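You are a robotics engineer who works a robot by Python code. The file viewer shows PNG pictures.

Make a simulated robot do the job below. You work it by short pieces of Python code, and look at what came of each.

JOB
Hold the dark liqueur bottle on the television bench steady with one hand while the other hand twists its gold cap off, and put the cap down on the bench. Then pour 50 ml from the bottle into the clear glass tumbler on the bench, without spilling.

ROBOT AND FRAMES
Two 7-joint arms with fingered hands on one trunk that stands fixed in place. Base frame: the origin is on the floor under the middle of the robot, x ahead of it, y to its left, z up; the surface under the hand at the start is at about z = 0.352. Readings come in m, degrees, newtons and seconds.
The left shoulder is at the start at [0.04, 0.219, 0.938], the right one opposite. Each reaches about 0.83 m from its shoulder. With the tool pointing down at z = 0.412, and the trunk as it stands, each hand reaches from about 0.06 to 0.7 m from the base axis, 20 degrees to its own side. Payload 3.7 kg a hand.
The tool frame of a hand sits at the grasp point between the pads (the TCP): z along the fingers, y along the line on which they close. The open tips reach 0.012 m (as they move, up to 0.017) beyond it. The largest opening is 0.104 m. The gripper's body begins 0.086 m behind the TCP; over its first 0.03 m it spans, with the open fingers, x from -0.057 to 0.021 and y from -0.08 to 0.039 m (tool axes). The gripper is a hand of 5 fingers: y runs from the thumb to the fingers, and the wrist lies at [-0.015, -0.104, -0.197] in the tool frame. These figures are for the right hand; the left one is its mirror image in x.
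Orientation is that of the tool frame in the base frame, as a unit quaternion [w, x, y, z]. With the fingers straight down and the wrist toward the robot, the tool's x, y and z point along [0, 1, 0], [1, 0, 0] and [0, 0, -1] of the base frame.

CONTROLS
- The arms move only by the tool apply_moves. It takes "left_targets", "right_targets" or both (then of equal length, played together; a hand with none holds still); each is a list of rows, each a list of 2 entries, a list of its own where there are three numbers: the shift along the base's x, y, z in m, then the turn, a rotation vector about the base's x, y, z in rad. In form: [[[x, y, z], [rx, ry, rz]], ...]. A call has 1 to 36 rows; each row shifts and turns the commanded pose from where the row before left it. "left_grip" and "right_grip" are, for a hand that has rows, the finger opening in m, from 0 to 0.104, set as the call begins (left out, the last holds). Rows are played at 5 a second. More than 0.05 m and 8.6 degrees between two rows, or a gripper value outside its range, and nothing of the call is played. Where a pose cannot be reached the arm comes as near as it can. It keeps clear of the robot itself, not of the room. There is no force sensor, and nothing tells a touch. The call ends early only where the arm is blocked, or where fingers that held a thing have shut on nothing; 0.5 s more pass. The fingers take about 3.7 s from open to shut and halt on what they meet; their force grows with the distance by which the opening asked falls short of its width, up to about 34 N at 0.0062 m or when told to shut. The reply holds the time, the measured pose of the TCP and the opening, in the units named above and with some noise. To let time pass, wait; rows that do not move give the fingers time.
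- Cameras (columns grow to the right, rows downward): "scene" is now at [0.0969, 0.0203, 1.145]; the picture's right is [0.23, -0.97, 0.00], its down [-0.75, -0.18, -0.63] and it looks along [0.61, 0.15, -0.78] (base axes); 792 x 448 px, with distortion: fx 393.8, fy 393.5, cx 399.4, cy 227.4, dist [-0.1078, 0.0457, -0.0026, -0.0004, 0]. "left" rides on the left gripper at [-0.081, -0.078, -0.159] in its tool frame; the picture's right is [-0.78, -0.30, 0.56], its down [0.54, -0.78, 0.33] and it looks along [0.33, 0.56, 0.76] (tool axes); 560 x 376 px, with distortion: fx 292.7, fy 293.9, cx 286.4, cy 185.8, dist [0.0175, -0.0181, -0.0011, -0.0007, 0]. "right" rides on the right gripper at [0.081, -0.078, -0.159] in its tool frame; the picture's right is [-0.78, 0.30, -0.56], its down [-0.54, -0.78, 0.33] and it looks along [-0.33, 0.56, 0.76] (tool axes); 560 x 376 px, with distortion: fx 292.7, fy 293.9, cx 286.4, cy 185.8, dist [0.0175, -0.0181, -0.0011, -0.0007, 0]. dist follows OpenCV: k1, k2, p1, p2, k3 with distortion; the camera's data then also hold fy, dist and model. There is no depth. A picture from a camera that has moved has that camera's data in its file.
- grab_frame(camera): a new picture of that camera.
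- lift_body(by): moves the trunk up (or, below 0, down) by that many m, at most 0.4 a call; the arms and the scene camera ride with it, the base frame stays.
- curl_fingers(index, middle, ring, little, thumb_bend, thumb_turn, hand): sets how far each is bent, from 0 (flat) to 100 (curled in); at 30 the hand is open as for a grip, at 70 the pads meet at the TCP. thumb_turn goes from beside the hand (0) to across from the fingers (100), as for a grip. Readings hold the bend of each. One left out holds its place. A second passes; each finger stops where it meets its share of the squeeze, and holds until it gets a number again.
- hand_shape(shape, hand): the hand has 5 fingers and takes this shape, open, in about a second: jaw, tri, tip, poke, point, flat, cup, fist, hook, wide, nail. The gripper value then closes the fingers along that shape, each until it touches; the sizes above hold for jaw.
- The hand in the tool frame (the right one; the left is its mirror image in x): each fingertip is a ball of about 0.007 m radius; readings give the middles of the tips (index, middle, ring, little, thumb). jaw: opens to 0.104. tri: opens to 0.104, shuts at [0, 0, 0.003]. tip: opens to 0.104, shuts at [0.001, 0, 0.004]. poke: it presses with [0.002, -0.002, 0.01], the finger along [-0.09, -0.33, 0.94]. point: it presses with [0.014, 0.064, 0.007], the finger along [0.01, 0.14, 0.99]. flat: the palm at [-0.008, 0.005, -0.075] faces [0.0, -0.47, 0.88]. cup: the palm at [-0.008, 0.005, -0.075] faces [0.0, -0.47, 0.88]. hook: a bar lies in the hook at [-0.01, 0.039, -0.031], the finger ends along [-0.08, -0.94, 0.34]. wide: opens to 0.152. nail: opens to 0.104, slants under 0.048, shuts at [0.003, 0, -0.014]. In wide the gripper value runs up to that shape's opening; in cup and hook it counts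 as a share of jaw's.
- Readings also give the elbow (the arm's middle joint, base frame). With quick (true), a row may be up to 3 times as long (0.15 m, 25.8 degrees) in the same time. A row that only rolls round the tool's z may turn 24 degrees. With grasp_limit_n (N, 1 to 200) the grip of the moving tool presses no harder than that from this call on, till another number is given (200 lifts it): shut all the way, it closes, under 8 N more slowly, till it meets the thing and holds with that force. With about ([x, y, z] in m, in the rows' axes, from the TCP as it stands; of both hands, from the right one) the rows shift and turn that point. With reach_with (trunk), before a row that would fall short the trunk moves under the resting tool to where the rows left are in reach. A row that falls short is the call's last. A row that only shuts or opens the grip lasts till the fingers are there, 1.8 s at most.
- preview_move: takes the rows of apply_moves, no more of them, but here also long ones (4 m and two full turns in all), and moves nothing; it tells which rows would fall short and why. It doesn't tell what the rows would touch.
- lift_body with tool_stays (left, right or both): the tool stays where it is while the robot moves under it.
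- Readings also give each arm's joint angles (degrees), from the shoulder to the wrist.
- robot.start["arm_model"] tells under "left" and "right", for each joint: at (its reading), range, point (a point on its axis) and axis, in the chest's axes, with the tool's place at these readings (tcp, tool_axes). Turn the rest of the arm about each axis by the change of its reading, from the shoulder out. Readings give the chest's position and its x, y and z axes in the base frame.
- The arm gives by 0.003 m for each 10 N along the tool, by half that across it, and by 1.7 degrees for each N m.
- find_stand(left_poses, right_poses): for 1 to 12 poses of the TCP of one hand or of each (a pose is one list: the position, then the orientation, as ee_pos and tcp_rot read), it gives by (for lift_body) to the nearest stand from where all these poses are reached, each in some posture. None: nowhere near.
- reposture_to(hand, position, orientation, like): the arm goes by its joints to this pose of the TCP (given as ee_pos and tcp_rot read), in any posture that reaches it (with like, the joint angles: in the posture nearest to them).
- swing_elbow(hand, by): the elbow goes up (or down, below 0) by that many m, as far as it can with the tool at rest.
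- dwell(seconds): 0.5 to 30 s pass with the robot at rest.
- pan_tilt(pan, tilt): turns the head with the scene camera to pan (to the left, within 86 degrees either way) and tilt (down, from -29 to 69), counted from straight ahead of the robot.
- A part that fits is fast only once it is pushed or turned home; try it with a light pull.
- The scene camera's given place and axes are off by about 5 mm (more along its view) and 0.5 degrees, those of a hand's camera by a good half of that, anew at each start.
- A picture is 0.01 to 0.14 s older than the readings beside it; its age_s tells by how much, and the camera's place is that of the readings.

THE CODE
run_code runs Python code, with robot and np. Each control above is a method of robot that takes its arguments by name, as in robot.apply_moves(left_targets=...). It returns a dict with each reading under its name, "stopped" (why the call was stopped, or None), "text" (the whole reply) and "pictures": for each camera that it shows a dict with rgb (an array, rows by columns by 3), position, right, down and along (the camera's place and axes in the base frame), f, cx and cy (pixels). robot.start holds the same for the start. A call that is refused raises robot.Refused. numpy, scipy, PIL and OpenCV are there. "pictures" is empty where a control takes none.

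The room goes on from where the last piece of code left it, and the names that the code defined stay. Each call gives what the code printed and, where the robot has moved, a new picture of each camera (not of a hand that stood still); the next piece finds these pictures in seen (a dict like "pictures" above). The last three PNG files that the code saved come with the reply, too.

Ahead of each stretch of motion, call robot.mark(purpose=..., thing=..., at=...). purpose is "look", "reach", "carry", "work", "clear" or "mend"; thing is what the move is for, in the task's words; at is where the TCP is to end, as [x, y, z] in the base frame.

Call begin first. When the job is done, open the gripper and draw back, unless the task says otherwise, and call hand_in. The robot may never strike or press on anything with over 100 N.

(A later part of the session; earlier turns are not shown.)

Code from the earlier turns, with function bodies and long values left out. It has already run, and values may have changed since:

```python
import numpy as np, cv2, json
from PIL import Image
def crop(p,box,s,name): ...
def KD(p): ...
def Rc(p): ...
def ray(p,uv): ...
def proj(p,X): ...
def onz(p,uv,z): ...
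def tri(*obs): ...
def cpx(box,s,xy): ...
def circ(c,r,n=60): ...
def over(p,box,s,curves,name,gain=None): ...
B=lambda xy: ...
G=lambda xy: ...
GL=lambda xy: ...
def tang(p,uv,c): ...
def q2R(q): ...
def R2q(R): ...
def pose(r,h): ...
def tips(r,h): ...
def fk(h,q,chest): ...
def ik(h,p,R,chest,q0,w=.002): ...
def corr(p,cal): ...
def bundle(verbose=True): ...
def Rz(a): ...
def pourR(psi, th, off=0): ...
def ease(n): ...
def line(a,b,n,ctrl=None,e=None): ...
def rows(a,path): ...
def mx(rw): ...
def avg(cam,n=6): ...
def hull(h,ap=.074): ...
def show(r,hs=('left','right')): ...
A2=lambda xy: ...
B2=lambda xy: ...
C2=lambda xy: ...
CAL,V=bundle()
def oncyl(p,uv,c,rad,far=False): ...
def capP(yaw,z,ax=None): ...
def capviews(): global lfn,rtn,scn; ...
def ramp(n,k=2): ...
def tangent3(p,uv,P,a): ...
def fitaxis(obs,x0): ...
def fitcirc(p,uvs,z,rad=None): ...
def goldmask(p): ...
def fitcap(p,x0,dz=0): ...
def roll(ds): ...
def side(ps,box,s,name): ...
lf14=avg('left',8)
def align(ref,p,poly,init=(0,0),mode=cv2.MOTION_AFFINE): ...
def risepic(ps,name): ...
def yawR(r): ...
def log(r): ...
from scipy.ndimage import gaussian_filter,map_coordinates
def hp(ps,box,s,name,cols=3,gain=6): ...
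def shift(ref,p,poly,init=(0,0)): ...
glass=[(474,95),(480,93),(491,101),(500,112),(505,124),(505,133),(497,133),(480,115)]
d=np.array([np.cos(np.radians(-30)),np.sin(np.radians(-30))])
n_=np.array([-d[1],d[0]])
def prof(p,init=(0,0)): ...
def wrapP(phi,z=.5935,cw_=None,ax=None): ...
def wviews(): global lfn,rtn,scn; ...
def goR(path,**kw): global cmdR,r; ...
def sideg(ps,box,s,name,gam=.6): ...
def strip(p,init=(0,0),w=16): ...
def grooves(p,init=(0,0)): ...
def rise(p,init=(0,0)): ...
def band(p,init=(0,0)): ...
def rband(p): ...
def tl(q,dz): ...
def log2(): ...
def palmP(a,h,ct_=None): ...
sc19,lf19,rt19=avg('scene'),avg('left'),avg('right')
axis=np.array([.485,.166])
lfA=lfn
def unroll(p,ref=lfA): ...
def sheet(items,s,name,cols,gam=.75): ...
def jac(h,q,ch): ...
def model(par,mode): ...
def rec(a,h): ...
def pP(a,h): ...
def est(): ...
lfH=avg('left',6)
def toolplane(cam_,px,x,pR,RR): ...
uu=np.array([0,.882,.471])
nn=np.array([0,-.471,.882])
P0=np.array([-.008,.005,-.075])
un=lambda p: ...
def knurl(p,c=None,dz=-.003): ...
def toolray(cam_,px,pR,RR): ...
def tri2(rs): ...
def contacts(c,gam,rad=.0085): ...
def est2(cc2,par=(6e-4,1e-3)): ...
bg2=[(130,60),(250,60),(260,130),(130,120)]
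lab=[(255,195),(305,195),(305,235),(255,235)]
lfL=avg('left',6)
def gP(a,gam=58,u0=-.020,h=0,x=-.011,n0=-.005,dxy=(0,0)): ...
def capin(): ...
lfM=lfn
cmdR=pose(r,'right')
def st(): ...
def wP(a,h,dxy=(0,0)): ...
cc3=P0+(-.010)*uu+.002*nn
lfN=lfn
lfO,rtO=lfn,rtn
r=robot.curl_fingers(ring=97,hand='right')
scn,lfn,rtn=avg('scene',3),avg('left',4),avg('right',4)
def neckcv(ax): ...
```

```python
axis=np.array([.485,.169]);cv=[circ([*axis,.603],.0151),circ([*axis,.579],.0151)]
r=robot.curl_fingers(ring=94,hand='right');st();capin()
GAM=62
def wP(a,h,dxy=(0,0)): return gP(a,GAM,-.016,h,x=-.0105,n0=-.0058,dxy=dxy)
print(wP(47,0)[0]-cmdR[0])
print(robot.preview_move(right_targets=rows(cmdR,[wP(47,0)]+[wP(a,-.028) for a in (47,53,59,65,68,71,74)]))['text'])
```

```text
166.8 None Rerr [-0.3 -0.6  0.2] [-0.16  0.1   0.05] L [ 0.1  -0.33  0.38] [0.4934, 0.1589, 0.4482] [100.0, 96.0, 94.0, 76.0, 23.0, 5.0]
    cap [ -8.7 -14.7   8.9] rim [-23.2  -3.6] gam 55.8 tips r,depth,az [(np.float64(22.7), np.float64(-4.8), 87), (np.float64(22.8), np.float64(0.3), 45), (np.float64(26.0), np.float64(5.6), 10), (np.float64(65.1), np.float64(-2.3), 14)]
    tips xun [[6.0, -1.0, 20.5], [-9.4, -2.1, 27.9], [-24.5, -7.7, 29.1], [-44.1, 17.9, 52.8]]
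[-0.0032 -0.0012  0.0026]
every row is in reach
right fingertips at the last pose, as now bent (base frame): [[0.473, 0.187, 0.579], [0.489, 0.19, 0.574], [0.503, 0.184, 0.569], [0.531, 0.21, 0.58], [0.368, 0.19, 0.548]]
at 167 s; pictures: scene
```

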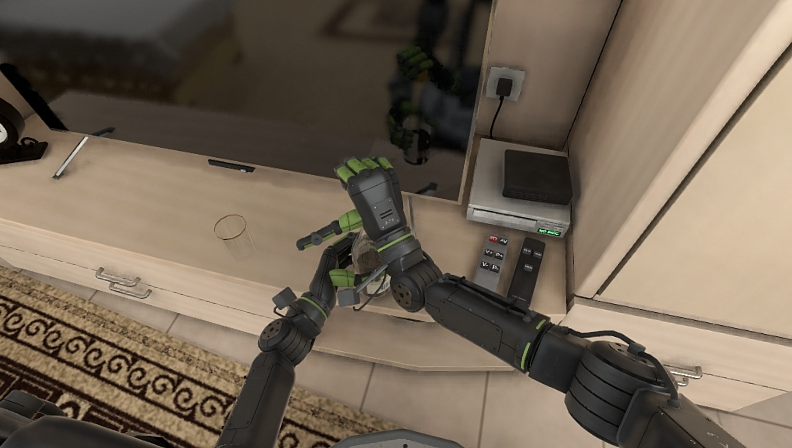

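```python
def wP(a,h,side_=0):
    f_=np.array([np.cos(np.radians(a)),np.sin(np.radians(a))]);return gP(a,GAM,-.017,h,x=-.0095+side_,n0=-.0058,dxy=f_*min(h,0)*.12)
cc3=P0+(-.003)*uu+.005*nn;cc3[0]=-.0095
robot.mark(purpose='work',thing='gold cap',at=[float(v) for v in wP(72,-.008)[0]])
goR([gP(47,59,-.020,.001,x=-.0095,n0=-.005),wP(47,-.001),wP(47,-.008),wP(47.5,-.014),wP(49,-.018),wP(51,-.019)]);est2(cc3);capin()
wviews();print(shift(lfA,lfn,glass),shift(lfA,lfn,bg2,(2,3)),'label',shift(lfA,lfn,lab),'rise',rise(lfn,(-2,-1)),r['right_joint angles'])
```

```text
168.5 None Rerr [1.5 0.1 5.7] [-1.45  1.06  0.18] L [ 0.03 -0.29  0.46] [100.0, 95.0, 94.0, 76.0, 23.0, 5.0] 0.0914
    W [ 3.04 -2.69 16.76 -0.17] chi2 12.9 cap [-8.2  0.4  3.3] chest [-0.0013, 0.0004, 1.0] [[0.0077, -0.0091, -0.0608], [-0.0234, -0.0153, -0.0514]]
    cap [-8.2  0.4  3.3] rim [-7.1 -9.8] gam 60.2 tips r,depth,az [(np.float64(19.1), np.float64(13.2), 107), (np.float64(22.2), np.float64(14.7), 48), (np.float64(25.1), np.float64(19.6), 14), (np.float64(62.9), np.float64(9.3), 16)]
    tips xun [[7.7, -5.7, 19.2], [-9.4, -1.4, 29.9], [-23.4, -6.8, 30.4], [-44.1, 17.9, 52.8]]
[-6.0206 -5.9004] [1.6885 2.5318] label [-0.7106 -0.8163] rise 3.1500000000000004 [46.1, -7.3, -87.1, 46.3, 59.9, 58.6, -10.4]
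at 168 s; pictures: scene, right, a.png, b.png, c.png
```

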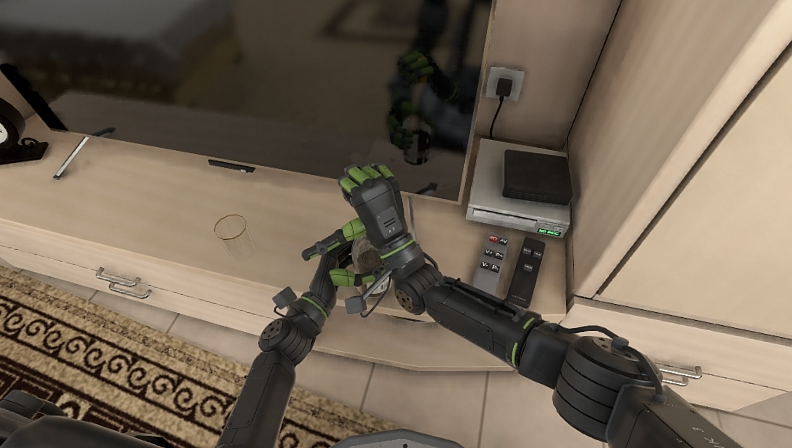

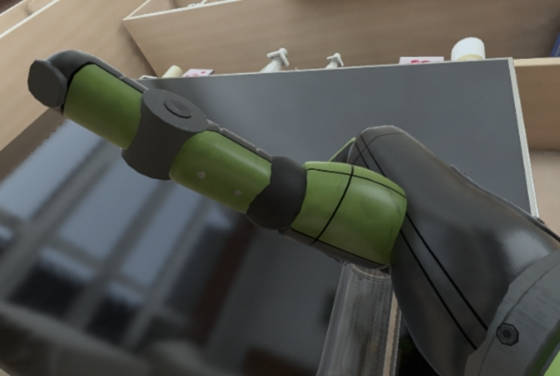

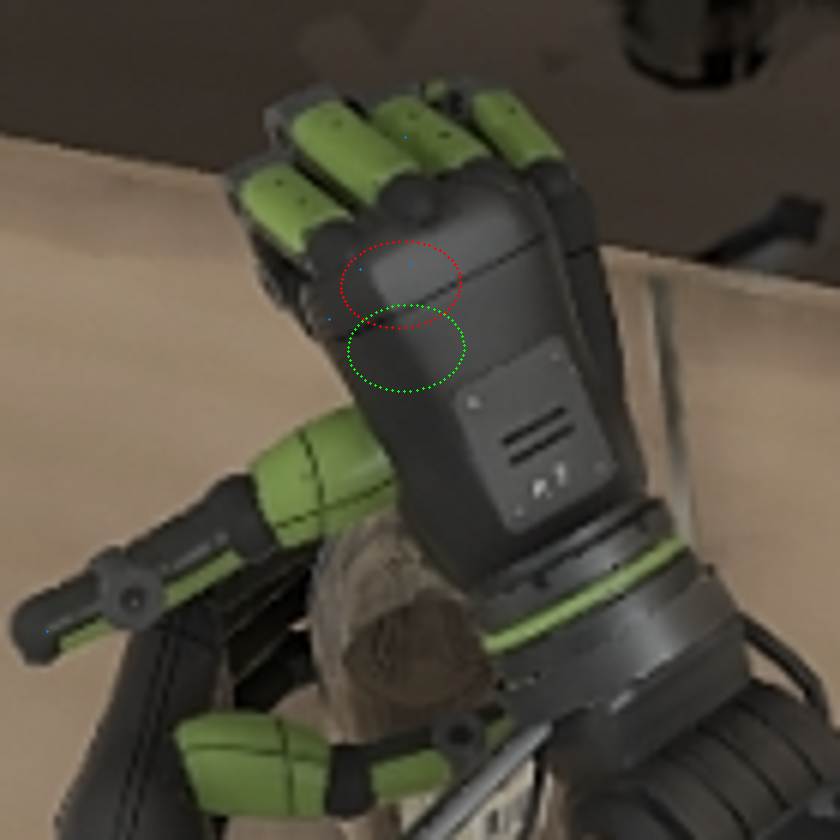

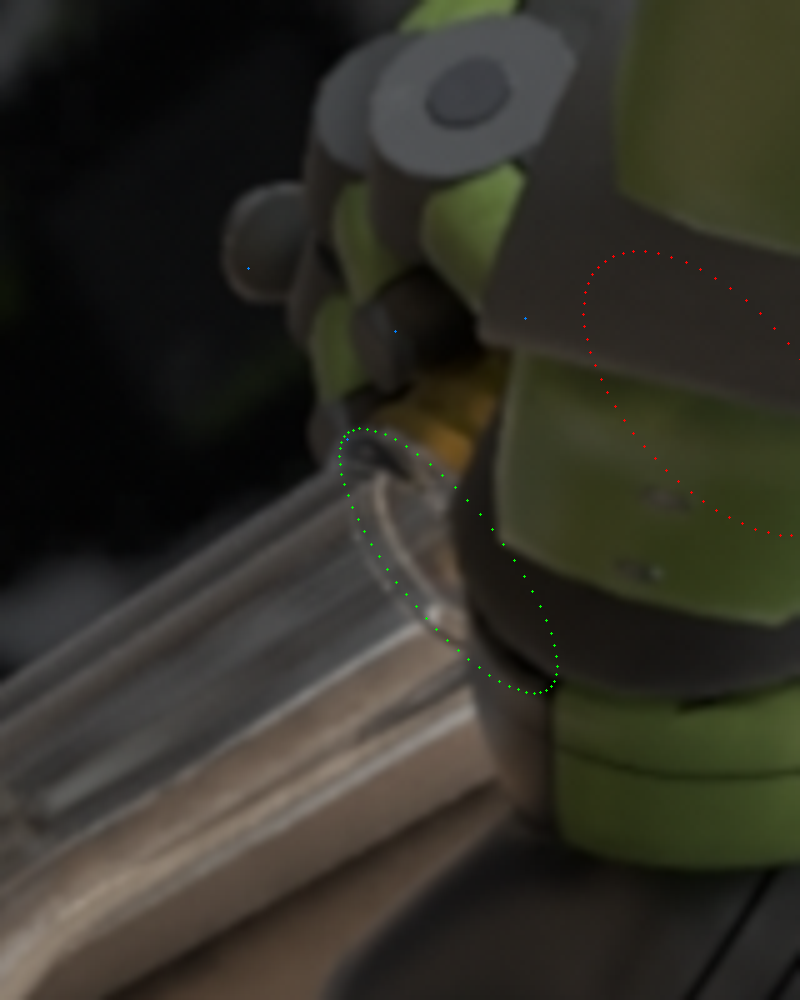

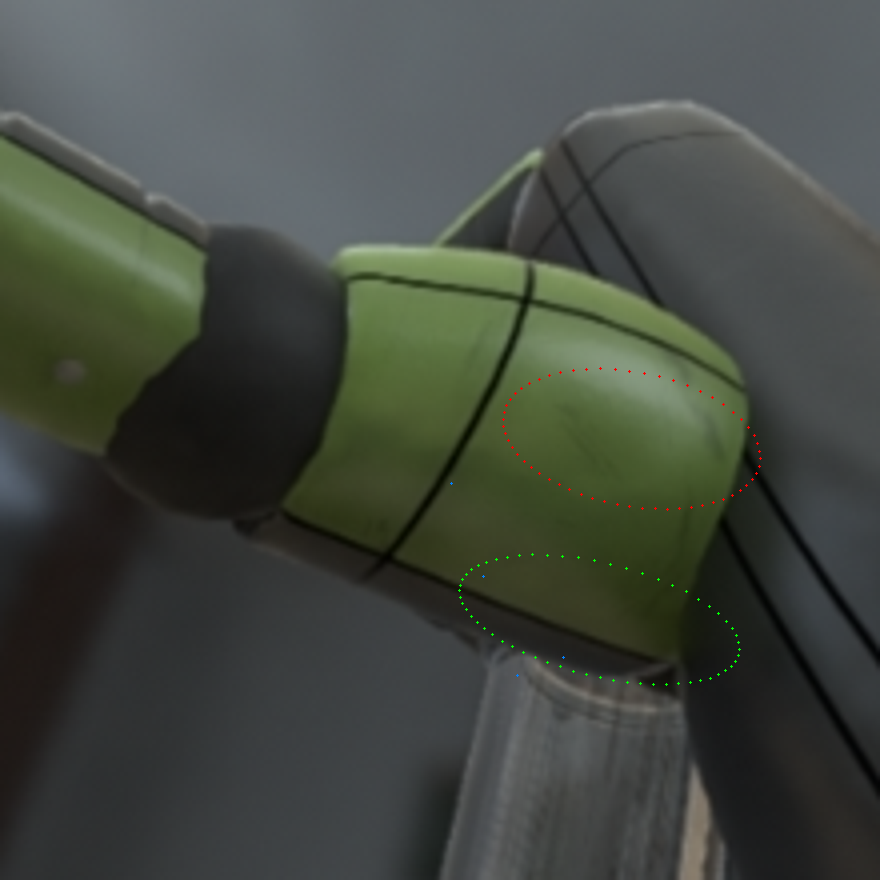

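```python
robot.mark(purpose='mend',thing='gold cap',at=[float(v) for v in wP(45,0)[0]])
goR([wP(50,-.010),wP(48,-.003),wP(45,0)]);capin()
r=robot.lift_body(by=-.065,tool_stays='both');st();capin();show(r);print(r['chest position'],r['trunk travel left (down, up)'])
wviews();print(shift(lfA,lfn,glass),shift(lfA,lfn,bg2,(2,3)),'label',shift(lfA,lfn,lab))
```

```text
169.6 None Rerr [ 1.6 -1.8  2.6] [0.21 0.13 0.1 ] L [ 0.14 -0.44  0.28] [100.0, 94.0, 94.0, 76.0, 23.0, 5.0] 0.0956
    cap [ -7.  -12.    8.8] rim [-19.1  -4.5] gam 62.1 tips r,depth,az [(np.float64(19.4), np.float64(-4.4), 84), (np.float64(24.2), np.float64(-1.4), 41), (np.float64(26.7), np.float64(3.4), 5), (np.float64(64.6), np.float64(-5.7), 10)]
    tips xun [[5.2, -1.2, 20.1], [-8.9, 0.6, 29.5], [-24.1, -5.3, 28.5], [-44.1, 17.9, 52.8]]
171.3 None Rerr [1.9 1.  4.1] [0.03 0.12 0.03] L [ 0.18 -0.37  0.46] [0.4939, 0.1601, 0.4496] [100.0, 96.0, 94.0, 76.0, 23.0, 5.0]
    cap [ -8.8 -14.5   7.7] rim [-21.6  -5.6] gam 61.9 tips r,depth,az [(np.float64(22.7), np.float64(-6.5), 86), (np.float64(24.5), np.float64(-1.1), 42), (np.float64(27.7), np.float64(3.3), 12), (np.float64(65.4), np.float64(-7.3), 12)]
    tips xun [[6.1, -0.8, 19.8], [-10.3, -2.0, 28.7], [-23.8, -6.4, 29.8], [-44.1, 17.9, 52.8]]
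t 171.3 stopped None
left [0.4939, 0.1601, 0.4496] [0.63, 0.326, 0.627, -0.322] gap 0.0555 bend [49.0, 49.0, 48.0, 49.0, 49.0, 100.0] 
  tips [[-0.0058, 0.0335, 0.0043], [0.0109, 0.0343, 0.0037], [0.0284, 0.0355, 0.0004], [0.0428, 0.0368, -0.0116], [0.0003, -0.0391, 0.0035]] 
  q [-10.5, 10.1, -2.1, 98.6, 109.8, -14.3, -10.7] elbow [0.0021, 0.2749, 0.4611]
right [0.5318, 0.2283, 0.6155] [0.27, 0.271, 0.653, 0.654] gap 0.0952 bend [100.0, 96.0, 94.0, 76.0, 23.0, 5.0] 
  tips [[0.0061, -0.005, -0.0579], [-0.0103, -0.0103, -0.0506], [-0.0238, -0.0147, -0.0517], [-0.0441, -0.0041, -0.02], [0.1082, -0.0364, -0.0833]] 
  q [46.6, -3.2, -78.4, 64.3, 67.6, 48.9, -28.0] elbow [0.2717, -0.1801, 0.556]
[-0.0001, 0.002, 0.777] [-0.009, 0.463]
[ 1.1157 -0.5852] [1.8777 2.8021] label [-0.562  -0.2495]
at 171 s; pictures: scene, right, a.png, b.png, c.png
```

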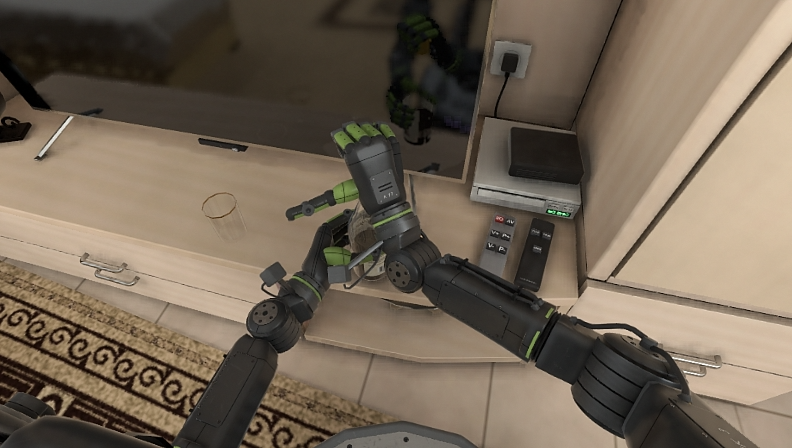

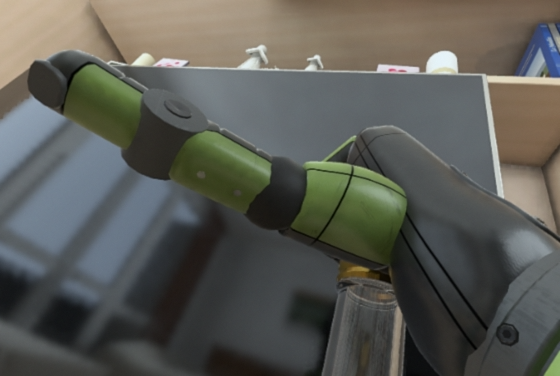

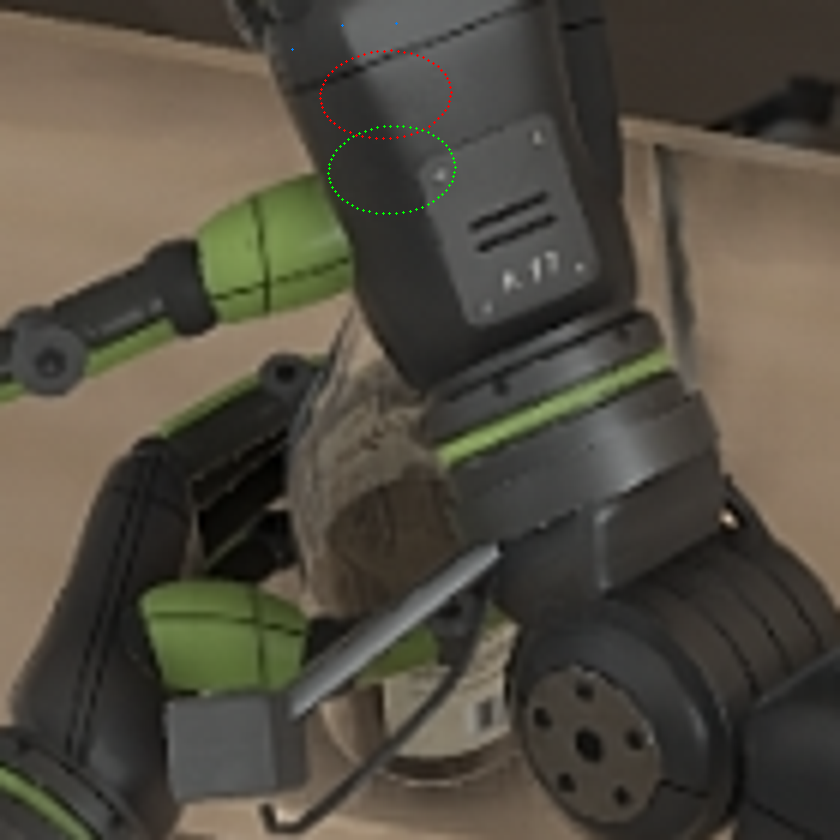

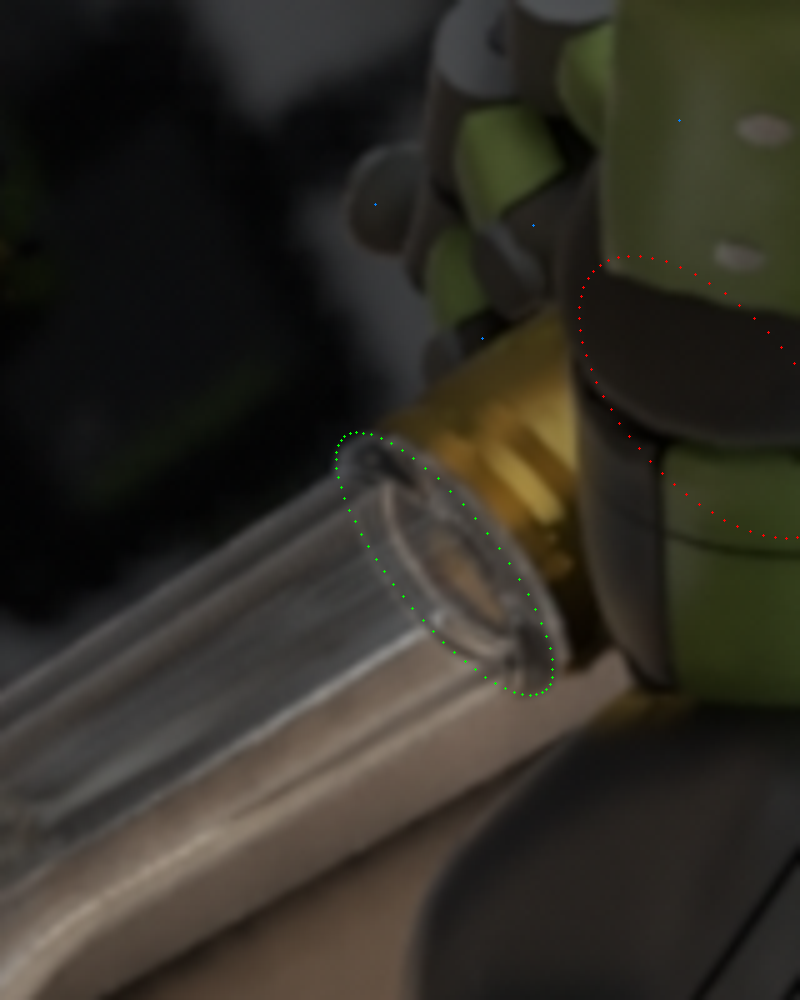

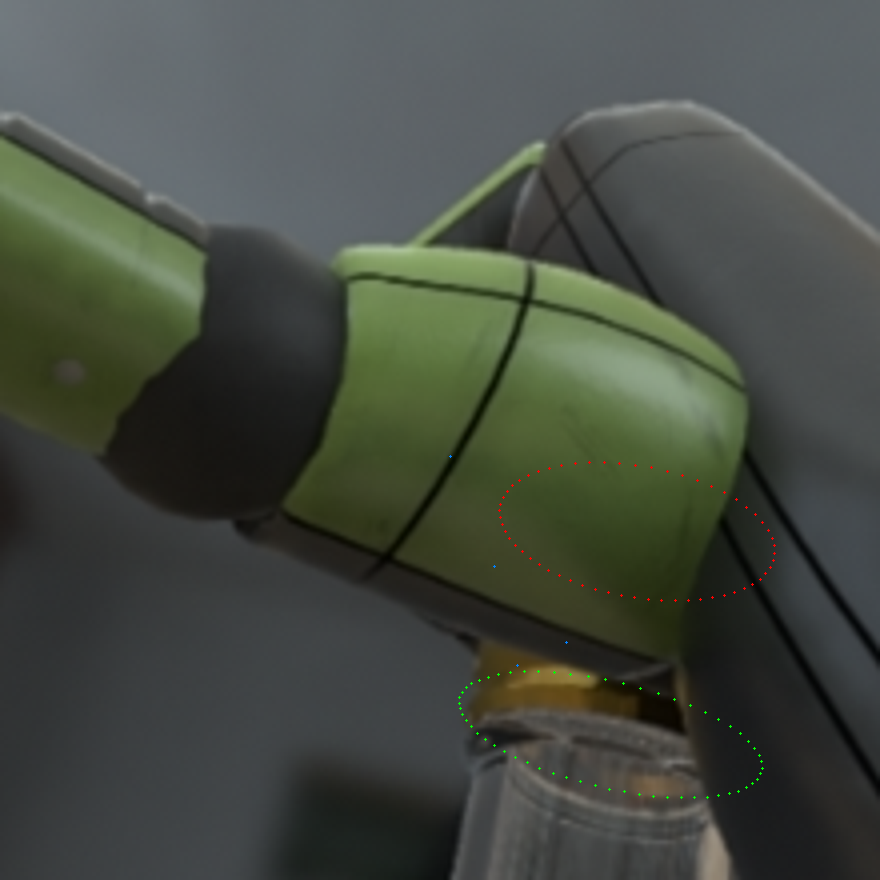

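```python
cmdR=(cmdR[0]+np.array([.0015,.0003,.0033]),cmdR[1])
axis=np.array([.485,.1685]);cv=[circ([*axis,.603],.0151),circ([*axis,.579],.0151)]
def wviews():
    global scn,lfn,rtn
    scn,lfn,rtn=avg('scene',3),avg('left',4),avg('right',4)
    over(corr(scn,CAL),(295,110,435,250),6,cv+[tips(r,'right')],'a.png')
    over(corr(lfn,CAL),(400,0,560,200),5,cv+[tips(r,'right')],'b.png',gain=1.3)
neck=[(420,140),(465,112),(480,135),(436,165)]
def lv(p): print('    neck',shift(lfA,p,neck).round(2),'bead',shift(lfA,p,glass).round(2),'bg',shift(lfA,p,bg2,(2,3)).round(2),'label',shift(lfA,p,lab).round(2),'rise',round(rise(p,(-2,-1)),2))
robot.mark(purpose='reach',thing='gold cap',at=[float(v) for v in wP(45,-.004)[0]])
goR([wP(45,-.004)]);capin()
r=robot.curl_fingers(middle=100,ring=100,hand='right');st();capin()
As=list(range(50,112,5))
print(dict(enumerate(As,1)),robot.preview_move(right_targets=rows(cmdR,[wP(a,-.030) for a in As]))['text'])
wviews();lv(lfn)
```

```text
172.0 None Rerr [-0.8  0.2  4.2] [-0.05  0.33  0.18] L [ 0.03 -0.29  0.46] [100.0, 96.0, 94.0, 76.0, 23.0, 5.0] 0.095
    cap [-10.   -9.9   8.5] rim [-17.1  -4.8] gam 61.7 tips r,depth,az [(np.float64(21.9), np.float64(-5.0), 94), (np.float64(20.5), np.float64(3.2), 48), (np.float64(24.6), np.float64(7.0), 11), (np.float64(62.3), np.float64(-3.4), 12)]
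    tips xun [[6.4, 1.3, 19.0], [-9.1, -3.0, 28.1], [-23.8, -6.4, 29.8], [-44.1, 17.9, 52.8]]
173.3 None Rerr [0.5 0.8 3.4] [-0.88  0.67  0.36] L [ 0.14 -0.44  0.28] [0.4924, 0.1593, 0.4504] [100.0, 99.0, 99.0, 76.0, 23.0, 5.0]
    cap [ -9.2 -10.8   7.6] rim [-18.1  -5.6] gam 60.9 tips r,depth,az [(np.float64(21.2), np.float64(-2.3), 88), (np.float64(17.8), np.float64(-0.8), 43), (np.float64(21.6), np.float64(1.6), -4), (np.float64(63.8), np.float64(-3.2), 12)]
    tips xun [[5.2, -1.2, 20.0], [-10.0, -1.4, 22.8], [-25.6, -5.4, 20.7], [-44.1, 17.9, 52.8]]
{1: 50, 2: 55, 3: 60, 4: 65, 5: 70, 6: 75, 7: 80, 8: 85, 9: 90, 10: 95, 11: 100, 12: 105, 13: 110} right hand would fall short: row 12, 13 (row 12: the arm is stretched; short by 0.006 m and 5.0 degrees; no clear posture reaches the last pose from here; it does with the tool turned by [0.0, 0.0, -30.0] degrees about the base axes; with reach_with the robot looks for a place from which the rows are in reach)
right fingertips at the last pose, as now bent (base frame): [[0.466, 0.173, 0.576], [0.479, 0.181, 0.574], [0.495, 0.182, 0.571], [0.499, 0.226, 0.577], [0.378, 0.114, 0.545]]
    neck [5.26 1.  ] bead [4.54 3.06] bg [0.82 2.64] label [-0.18  0.7 ] rise -0.4
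at 173 s; pictures: scene, right, a.png, b.png
```

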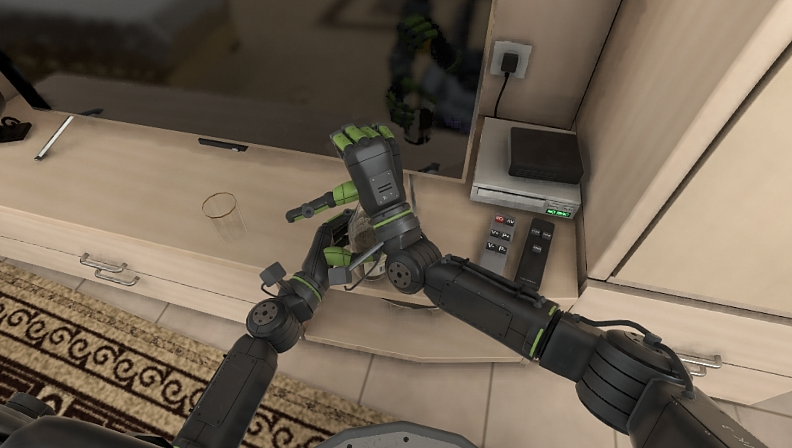

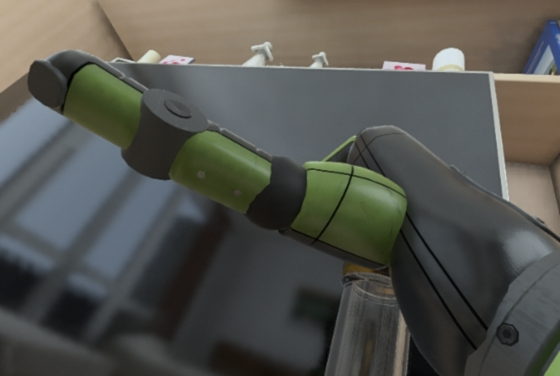

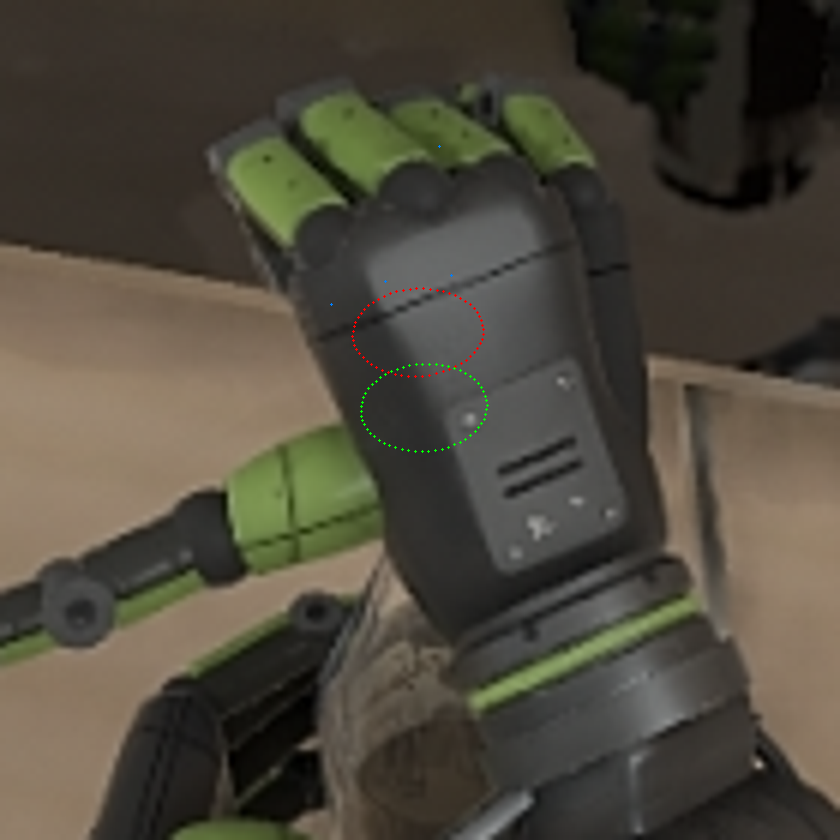

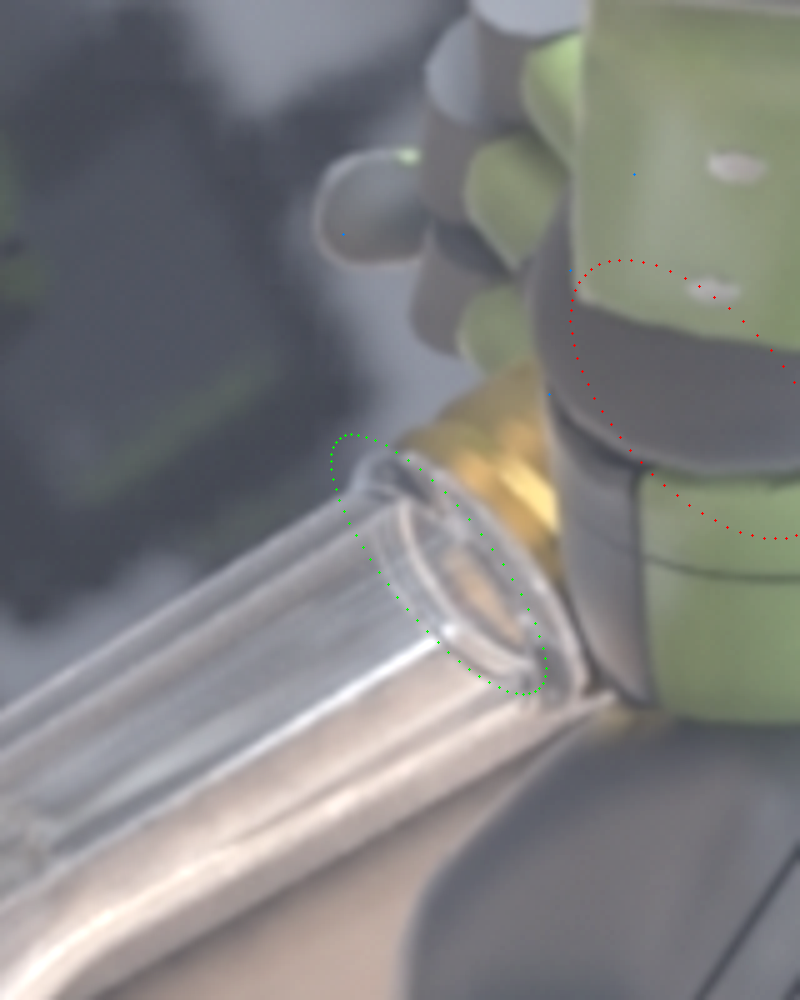

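```python
def wP(a,h,side_=0,fw_=.0025):
    f_=np.array([np.cos(np.radians(a)),np.sin(np.radians(a))]);return gP(a,GAM,-.017,h,x=-.0095+side_,n0=-.0058,dxy=f_*(fw_+min(h,0)*.12))
cc3=P0+(-.008)*uu+.004*nn;cc3[0]=-.0095
robot.mark(purpose='work',thing='gold cap',at=[float(v) for v in wP(95,-.008)[0]])
goR([wP(45,-.010),wP(46.5,-.017),wP(50,-.021),wP(56,-.023),wP(62,-.024)]);est2(cc3);capin()
wviews();lv(lfn);print(r['right_joint angles'])
```

```text
174.8 None Rerr [ 2.3 -0.2 13.2] [-2.86  0.66  0.26] L [ 0.21 -0.29  0.64] [98.0, 97.0, 99.0, 76.0, 23.0, 5.0] 0.0958
    W [ 5.24 -1.9  29.04 -0.26] chi2 4.4 cap [-7.1 -4.   3.6] chest [-0.0027, -0.0002, 1.0] [[0.0056, -0.0039, -0.0541], [-0.0246, -0.0091, -0.0618]]
    cap [-7.1 -4.   3.6] rim [-11.7  -9.3] gam 59.2 tips r,depth,az [(np.float64(23.1), np.float64(4.8), 95), (np.float64(21.8), np.float64(6.6), 57), (np.float64(21.0), np.float64(9.2), 5), (np.float64(65.0), np.float64(6.0), 27)]
    tips xun [[5.6, 2.0, 22.6], [-8.9, 1.5, 25.7], [-24.6, -6.2, 18.3], [-44.1, 17.9, 52.8]]
    neck [ 6.56 -3.  ] bead [ 1.01 -1.34] bg [2.75 3.91] label [-0.6  -0.19] rise -0.05
[56.2, -0.9, -91.5, 59.5, 63.4, 51.4, -4.1]
at 175 s; pictures: scene, right, a.png, b.png
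```

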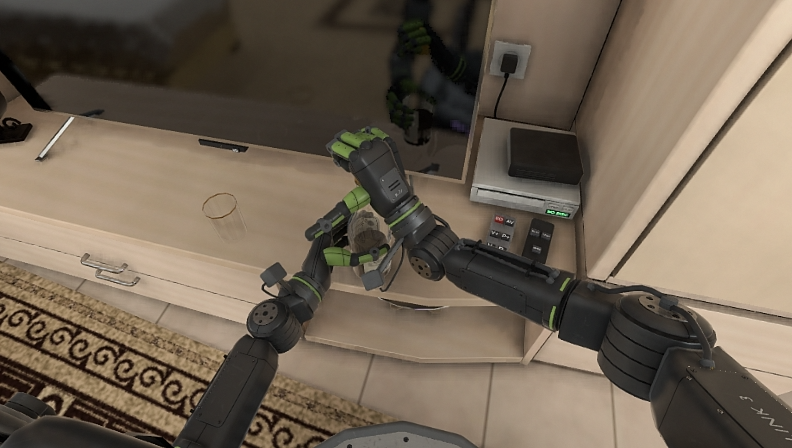

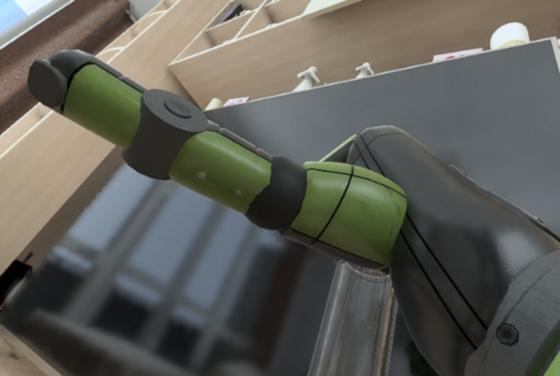

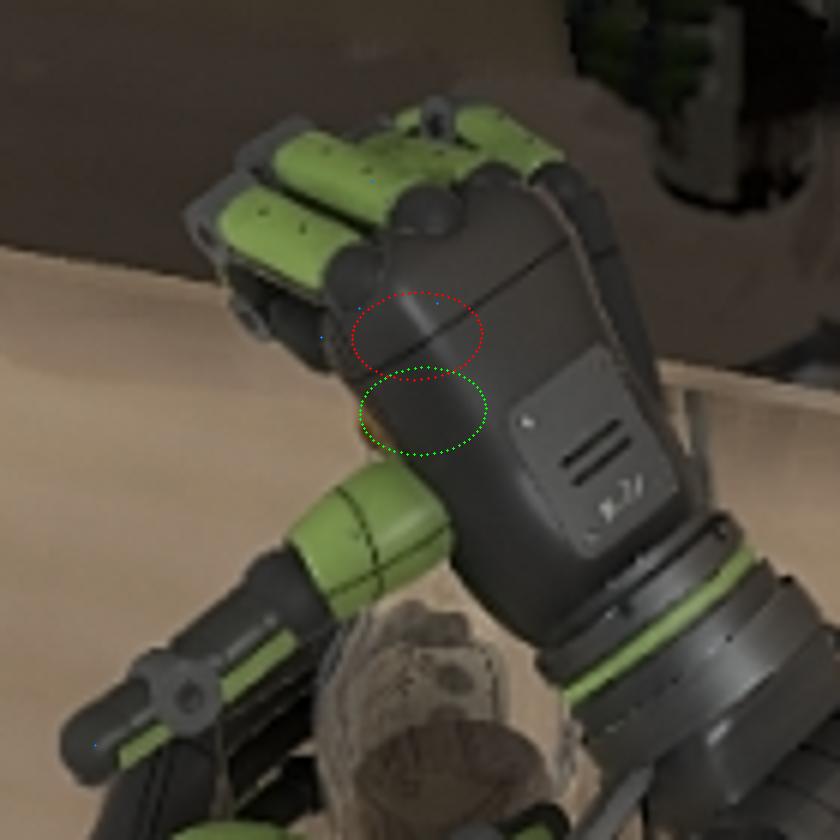

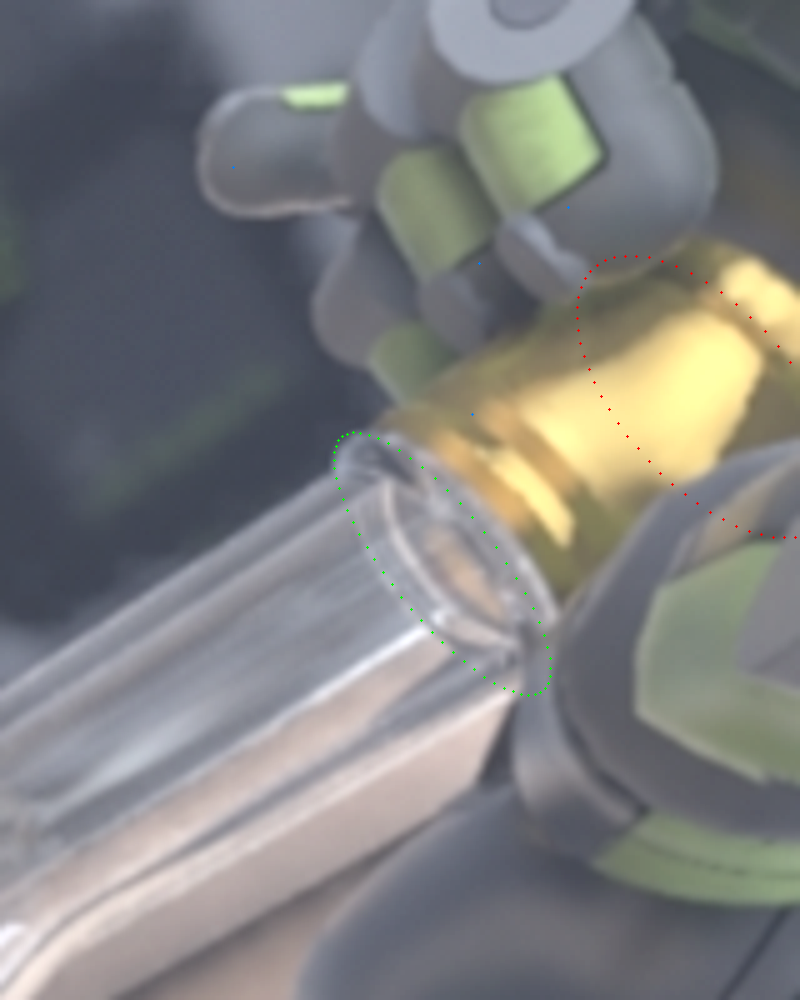

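```python
lfP=lfn
goR([wP(64,-.028,.001),wP(69,-.031,.002),wP(77,-.032,.002),wP(85,-.032,.002),wP(92,-.032,.002)]);est2(cc3);capin()
wviews();lv(lfn);print(r['right_joint angles'],r['left_ee_pos'],r['left_fingertips'])
```

```text
176.3 stopped in row 5 (right hand): the arm was blocked; the commanded pose is now the measured one Rerr [14.5  1.7 17.3] [-6.09 -1.07 -8.81] L [ 0.36 -0.37  1.  ] [98.0, 97.0, 95.0, 76.0, 23.0, 5.0] 0.0964
    W [30.04 12.54 50.4  -6.87] chi2 67.3 cap [-4.3 -4.   3.9] chest [-0.0003, 0.0005, 1.0] [[0.0053, -0.0057, -0.0553], [-0.0239, -0.0092, -0.0549]]
    cap [-4.3 -4.   3.9] rim [-12.5  -8.6] gam 56.0 tips r,depth,az [(np.float64(19.9), np.float64(7.4), 112), (np.float64(21.4), np.float64(9.2), 68), (np.float64(26.5), np.float64(10.2), 35), (np.float64(66.3), np.float64(8.3), 46)]
    tips xun [[5.3, -0.2, 22.4], [-9.6, -0.1, 26.3], [-23.9, -3.1, 24.4], [-44.1, 17.9, 52.8]]
    neck [-2.39 -1.34] bead [-1.36 -4.21] bg [2.91 4.65] label [-0.73 -0.98] rise 0.5
[63.4, -3.6, -99.5, 48.1, 47.6, 59.7, 27.2] [0.4945, 0.1611, 0.4497] [[-0.0064, 0.0344, 0.0039], [0.0109, 0.0359, 0.0035], [0.0282, 0.0357, 0.0001], [0.0418, 0.0384, -0.0121], [-0.0008, -0.0386, 0.0024]]
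at 176 s; pictures: scene, right, a.png, b.png
```

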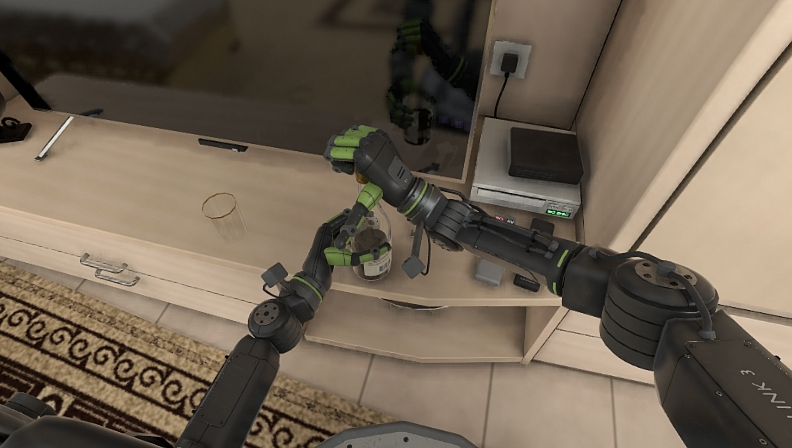

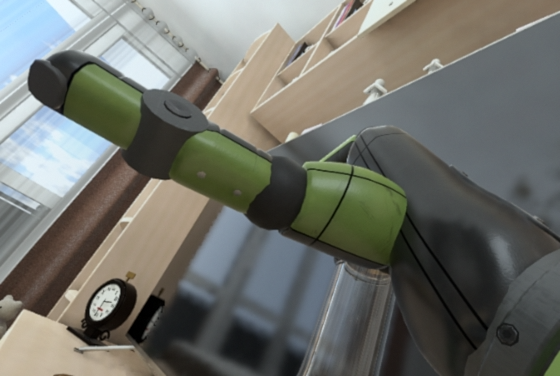

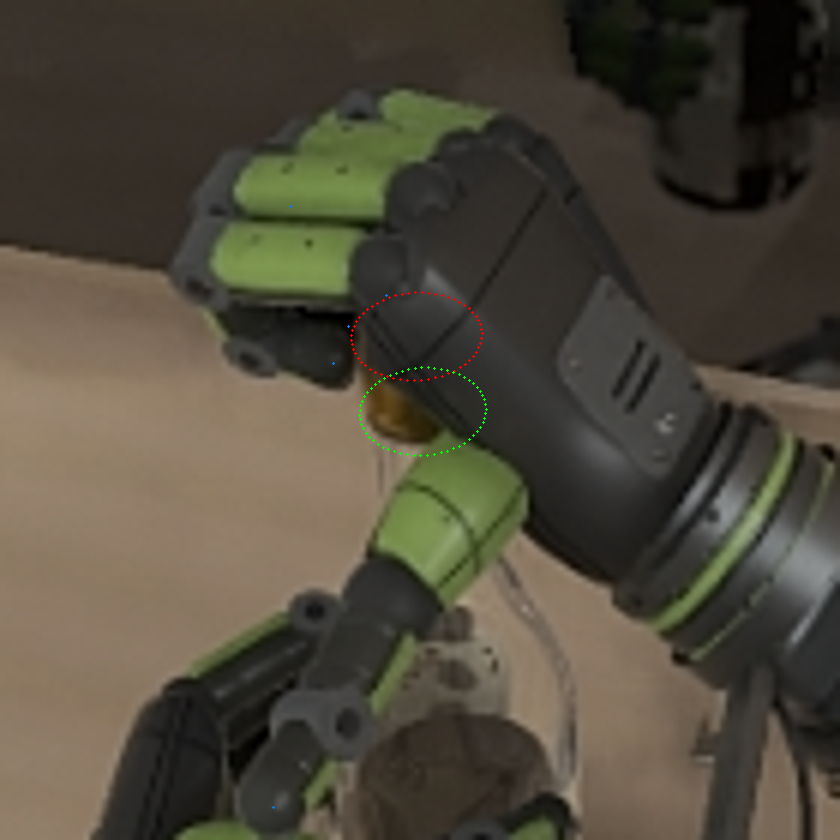

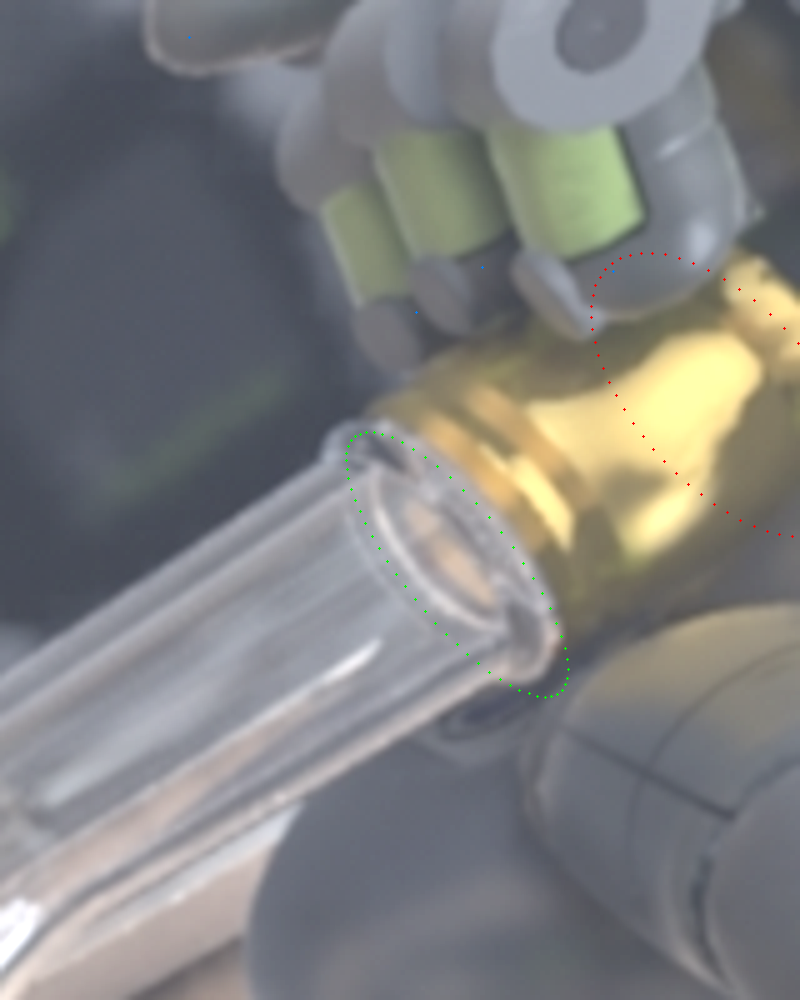

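```python
lfQ=avg('left',12)
def unroll(p,ref=lf19):
    s=shift(ref,p,glass,(0,-1));o=np.array([497,110.])+s+[-2.5,.5]
    t=np.arange(-20,45,.125);k=np.arange(-34,34,.125)
    xy=o+k[None,:,None]*n_+t[::-1,None,None]*d
    return np.stack([map_coordinates(p['rgbf'][...,j],[xy[...,1],xy[...,0]],order=3,mode='nearest') for j in range(3)],-1)
def ucmp(ps,name):
    U=[unroll(p) for p in ps]
    ims=[np.clip(255*(u/np.percentile(u,99)).clip(0)**.8,0,255).astype(np.uint8)[80:480,130:410] for u in U]
    for im in ims: im[::40,::8]=(0,255,255)
    Image.fromarray(np.hstack(ims)).resize((420*len(ims),600)).save(name)
ucmp([lf19,lfM,lfO,lfQ],'a.png')
print([round(rise(p,(-2,-1)),2) for p in (lf19,lfM,lfH,lfL,lfO,lfP,lfQ)])
Image.fromarray(np.vstack([band(p,(-2,-1)) for p in (lf14,lf19,lfO,lfP,lfQ)])).save('b.png')
```

```text
[np.float64(-0.2), np.float64(-0.2), np.float64(-0.05), np.float64(-0.1), np.float64(-0.35), np.float64(-0.05), np.float64(0.45)]
at 176 s; pictures: a.png, b.png
```

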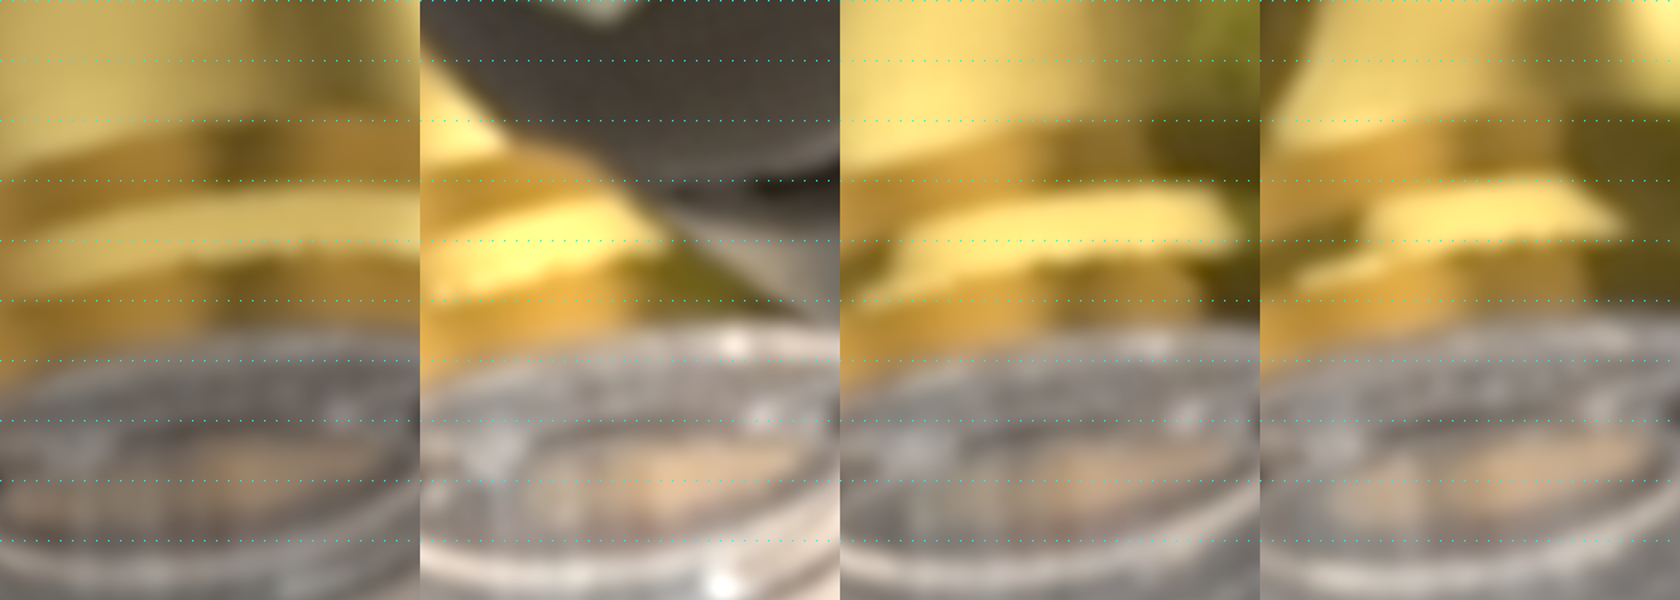

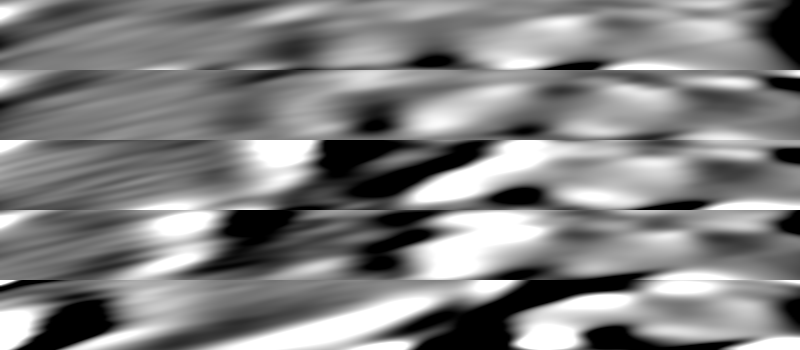

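```python
cmdR=pose(r,'right');c0=cmdR
def spin(c,deg,dz=0):
    A=np.r_[axis,0];return (A+Rz(deg)@(c[0]-A)+[0,0,dz],Rz(deg)@c[1])
goR([spin(c0,1,-.003),spin(c0,5,-.005),spin(c0,11,-.005),spin(c0,16,-.005)]);capin();print(r['chest axes'][2],r['right_joint angles'])
wviews();lfR=avg('left',10);lv(lfR)
ucmp([lf19,lfO,lfQ,lfR],'a.png')
Image.fromarray(np.vstack([band(p,(-2,-1)) for p in (lf19,lfO,lfP,lfQ,lfR)])).save('c.png')
```

```text
177.9 None Rerr [4.7 2.5 5.5] [ 0.46 -0.05 -0.32] L [-0.01 -0.36  1.  ] [98.0, 97.0, 99.0, 76.0, 23.0, 5.0] 0.0974
    cap [ 0.3 -4.8  2.4] rim [-13.1 -10.2] gam 56.4 tips r,depth,az [(np.float64(21.2), np.float64(6.8), 108), (np.float64(24.6), np.float64(9.1), 75), (np.float64(29.2), np.float64(9.9), 36), (np.float64(70.5), np.float64(7.9), 60)]
    tips xun [[3.7, 1.3, 23.6], [-9.6, -0.1, 26.3], [-25.5, -6.3, 19.2], [-44.1, 17.9, 52.8]]
[-0.0024, 0.0006, 1.0] [62.7, -18.1, -100.0, 15.2, 33.7, 82.3, 52.7]
    neck [-5.86 -6.38] bead [-4.19 -7.66] bg [3.69 5.09] label [-0.79 -1.64] rise 1.0
at 178 s; pictures: scene, right, b.png, a.png, c.png
```

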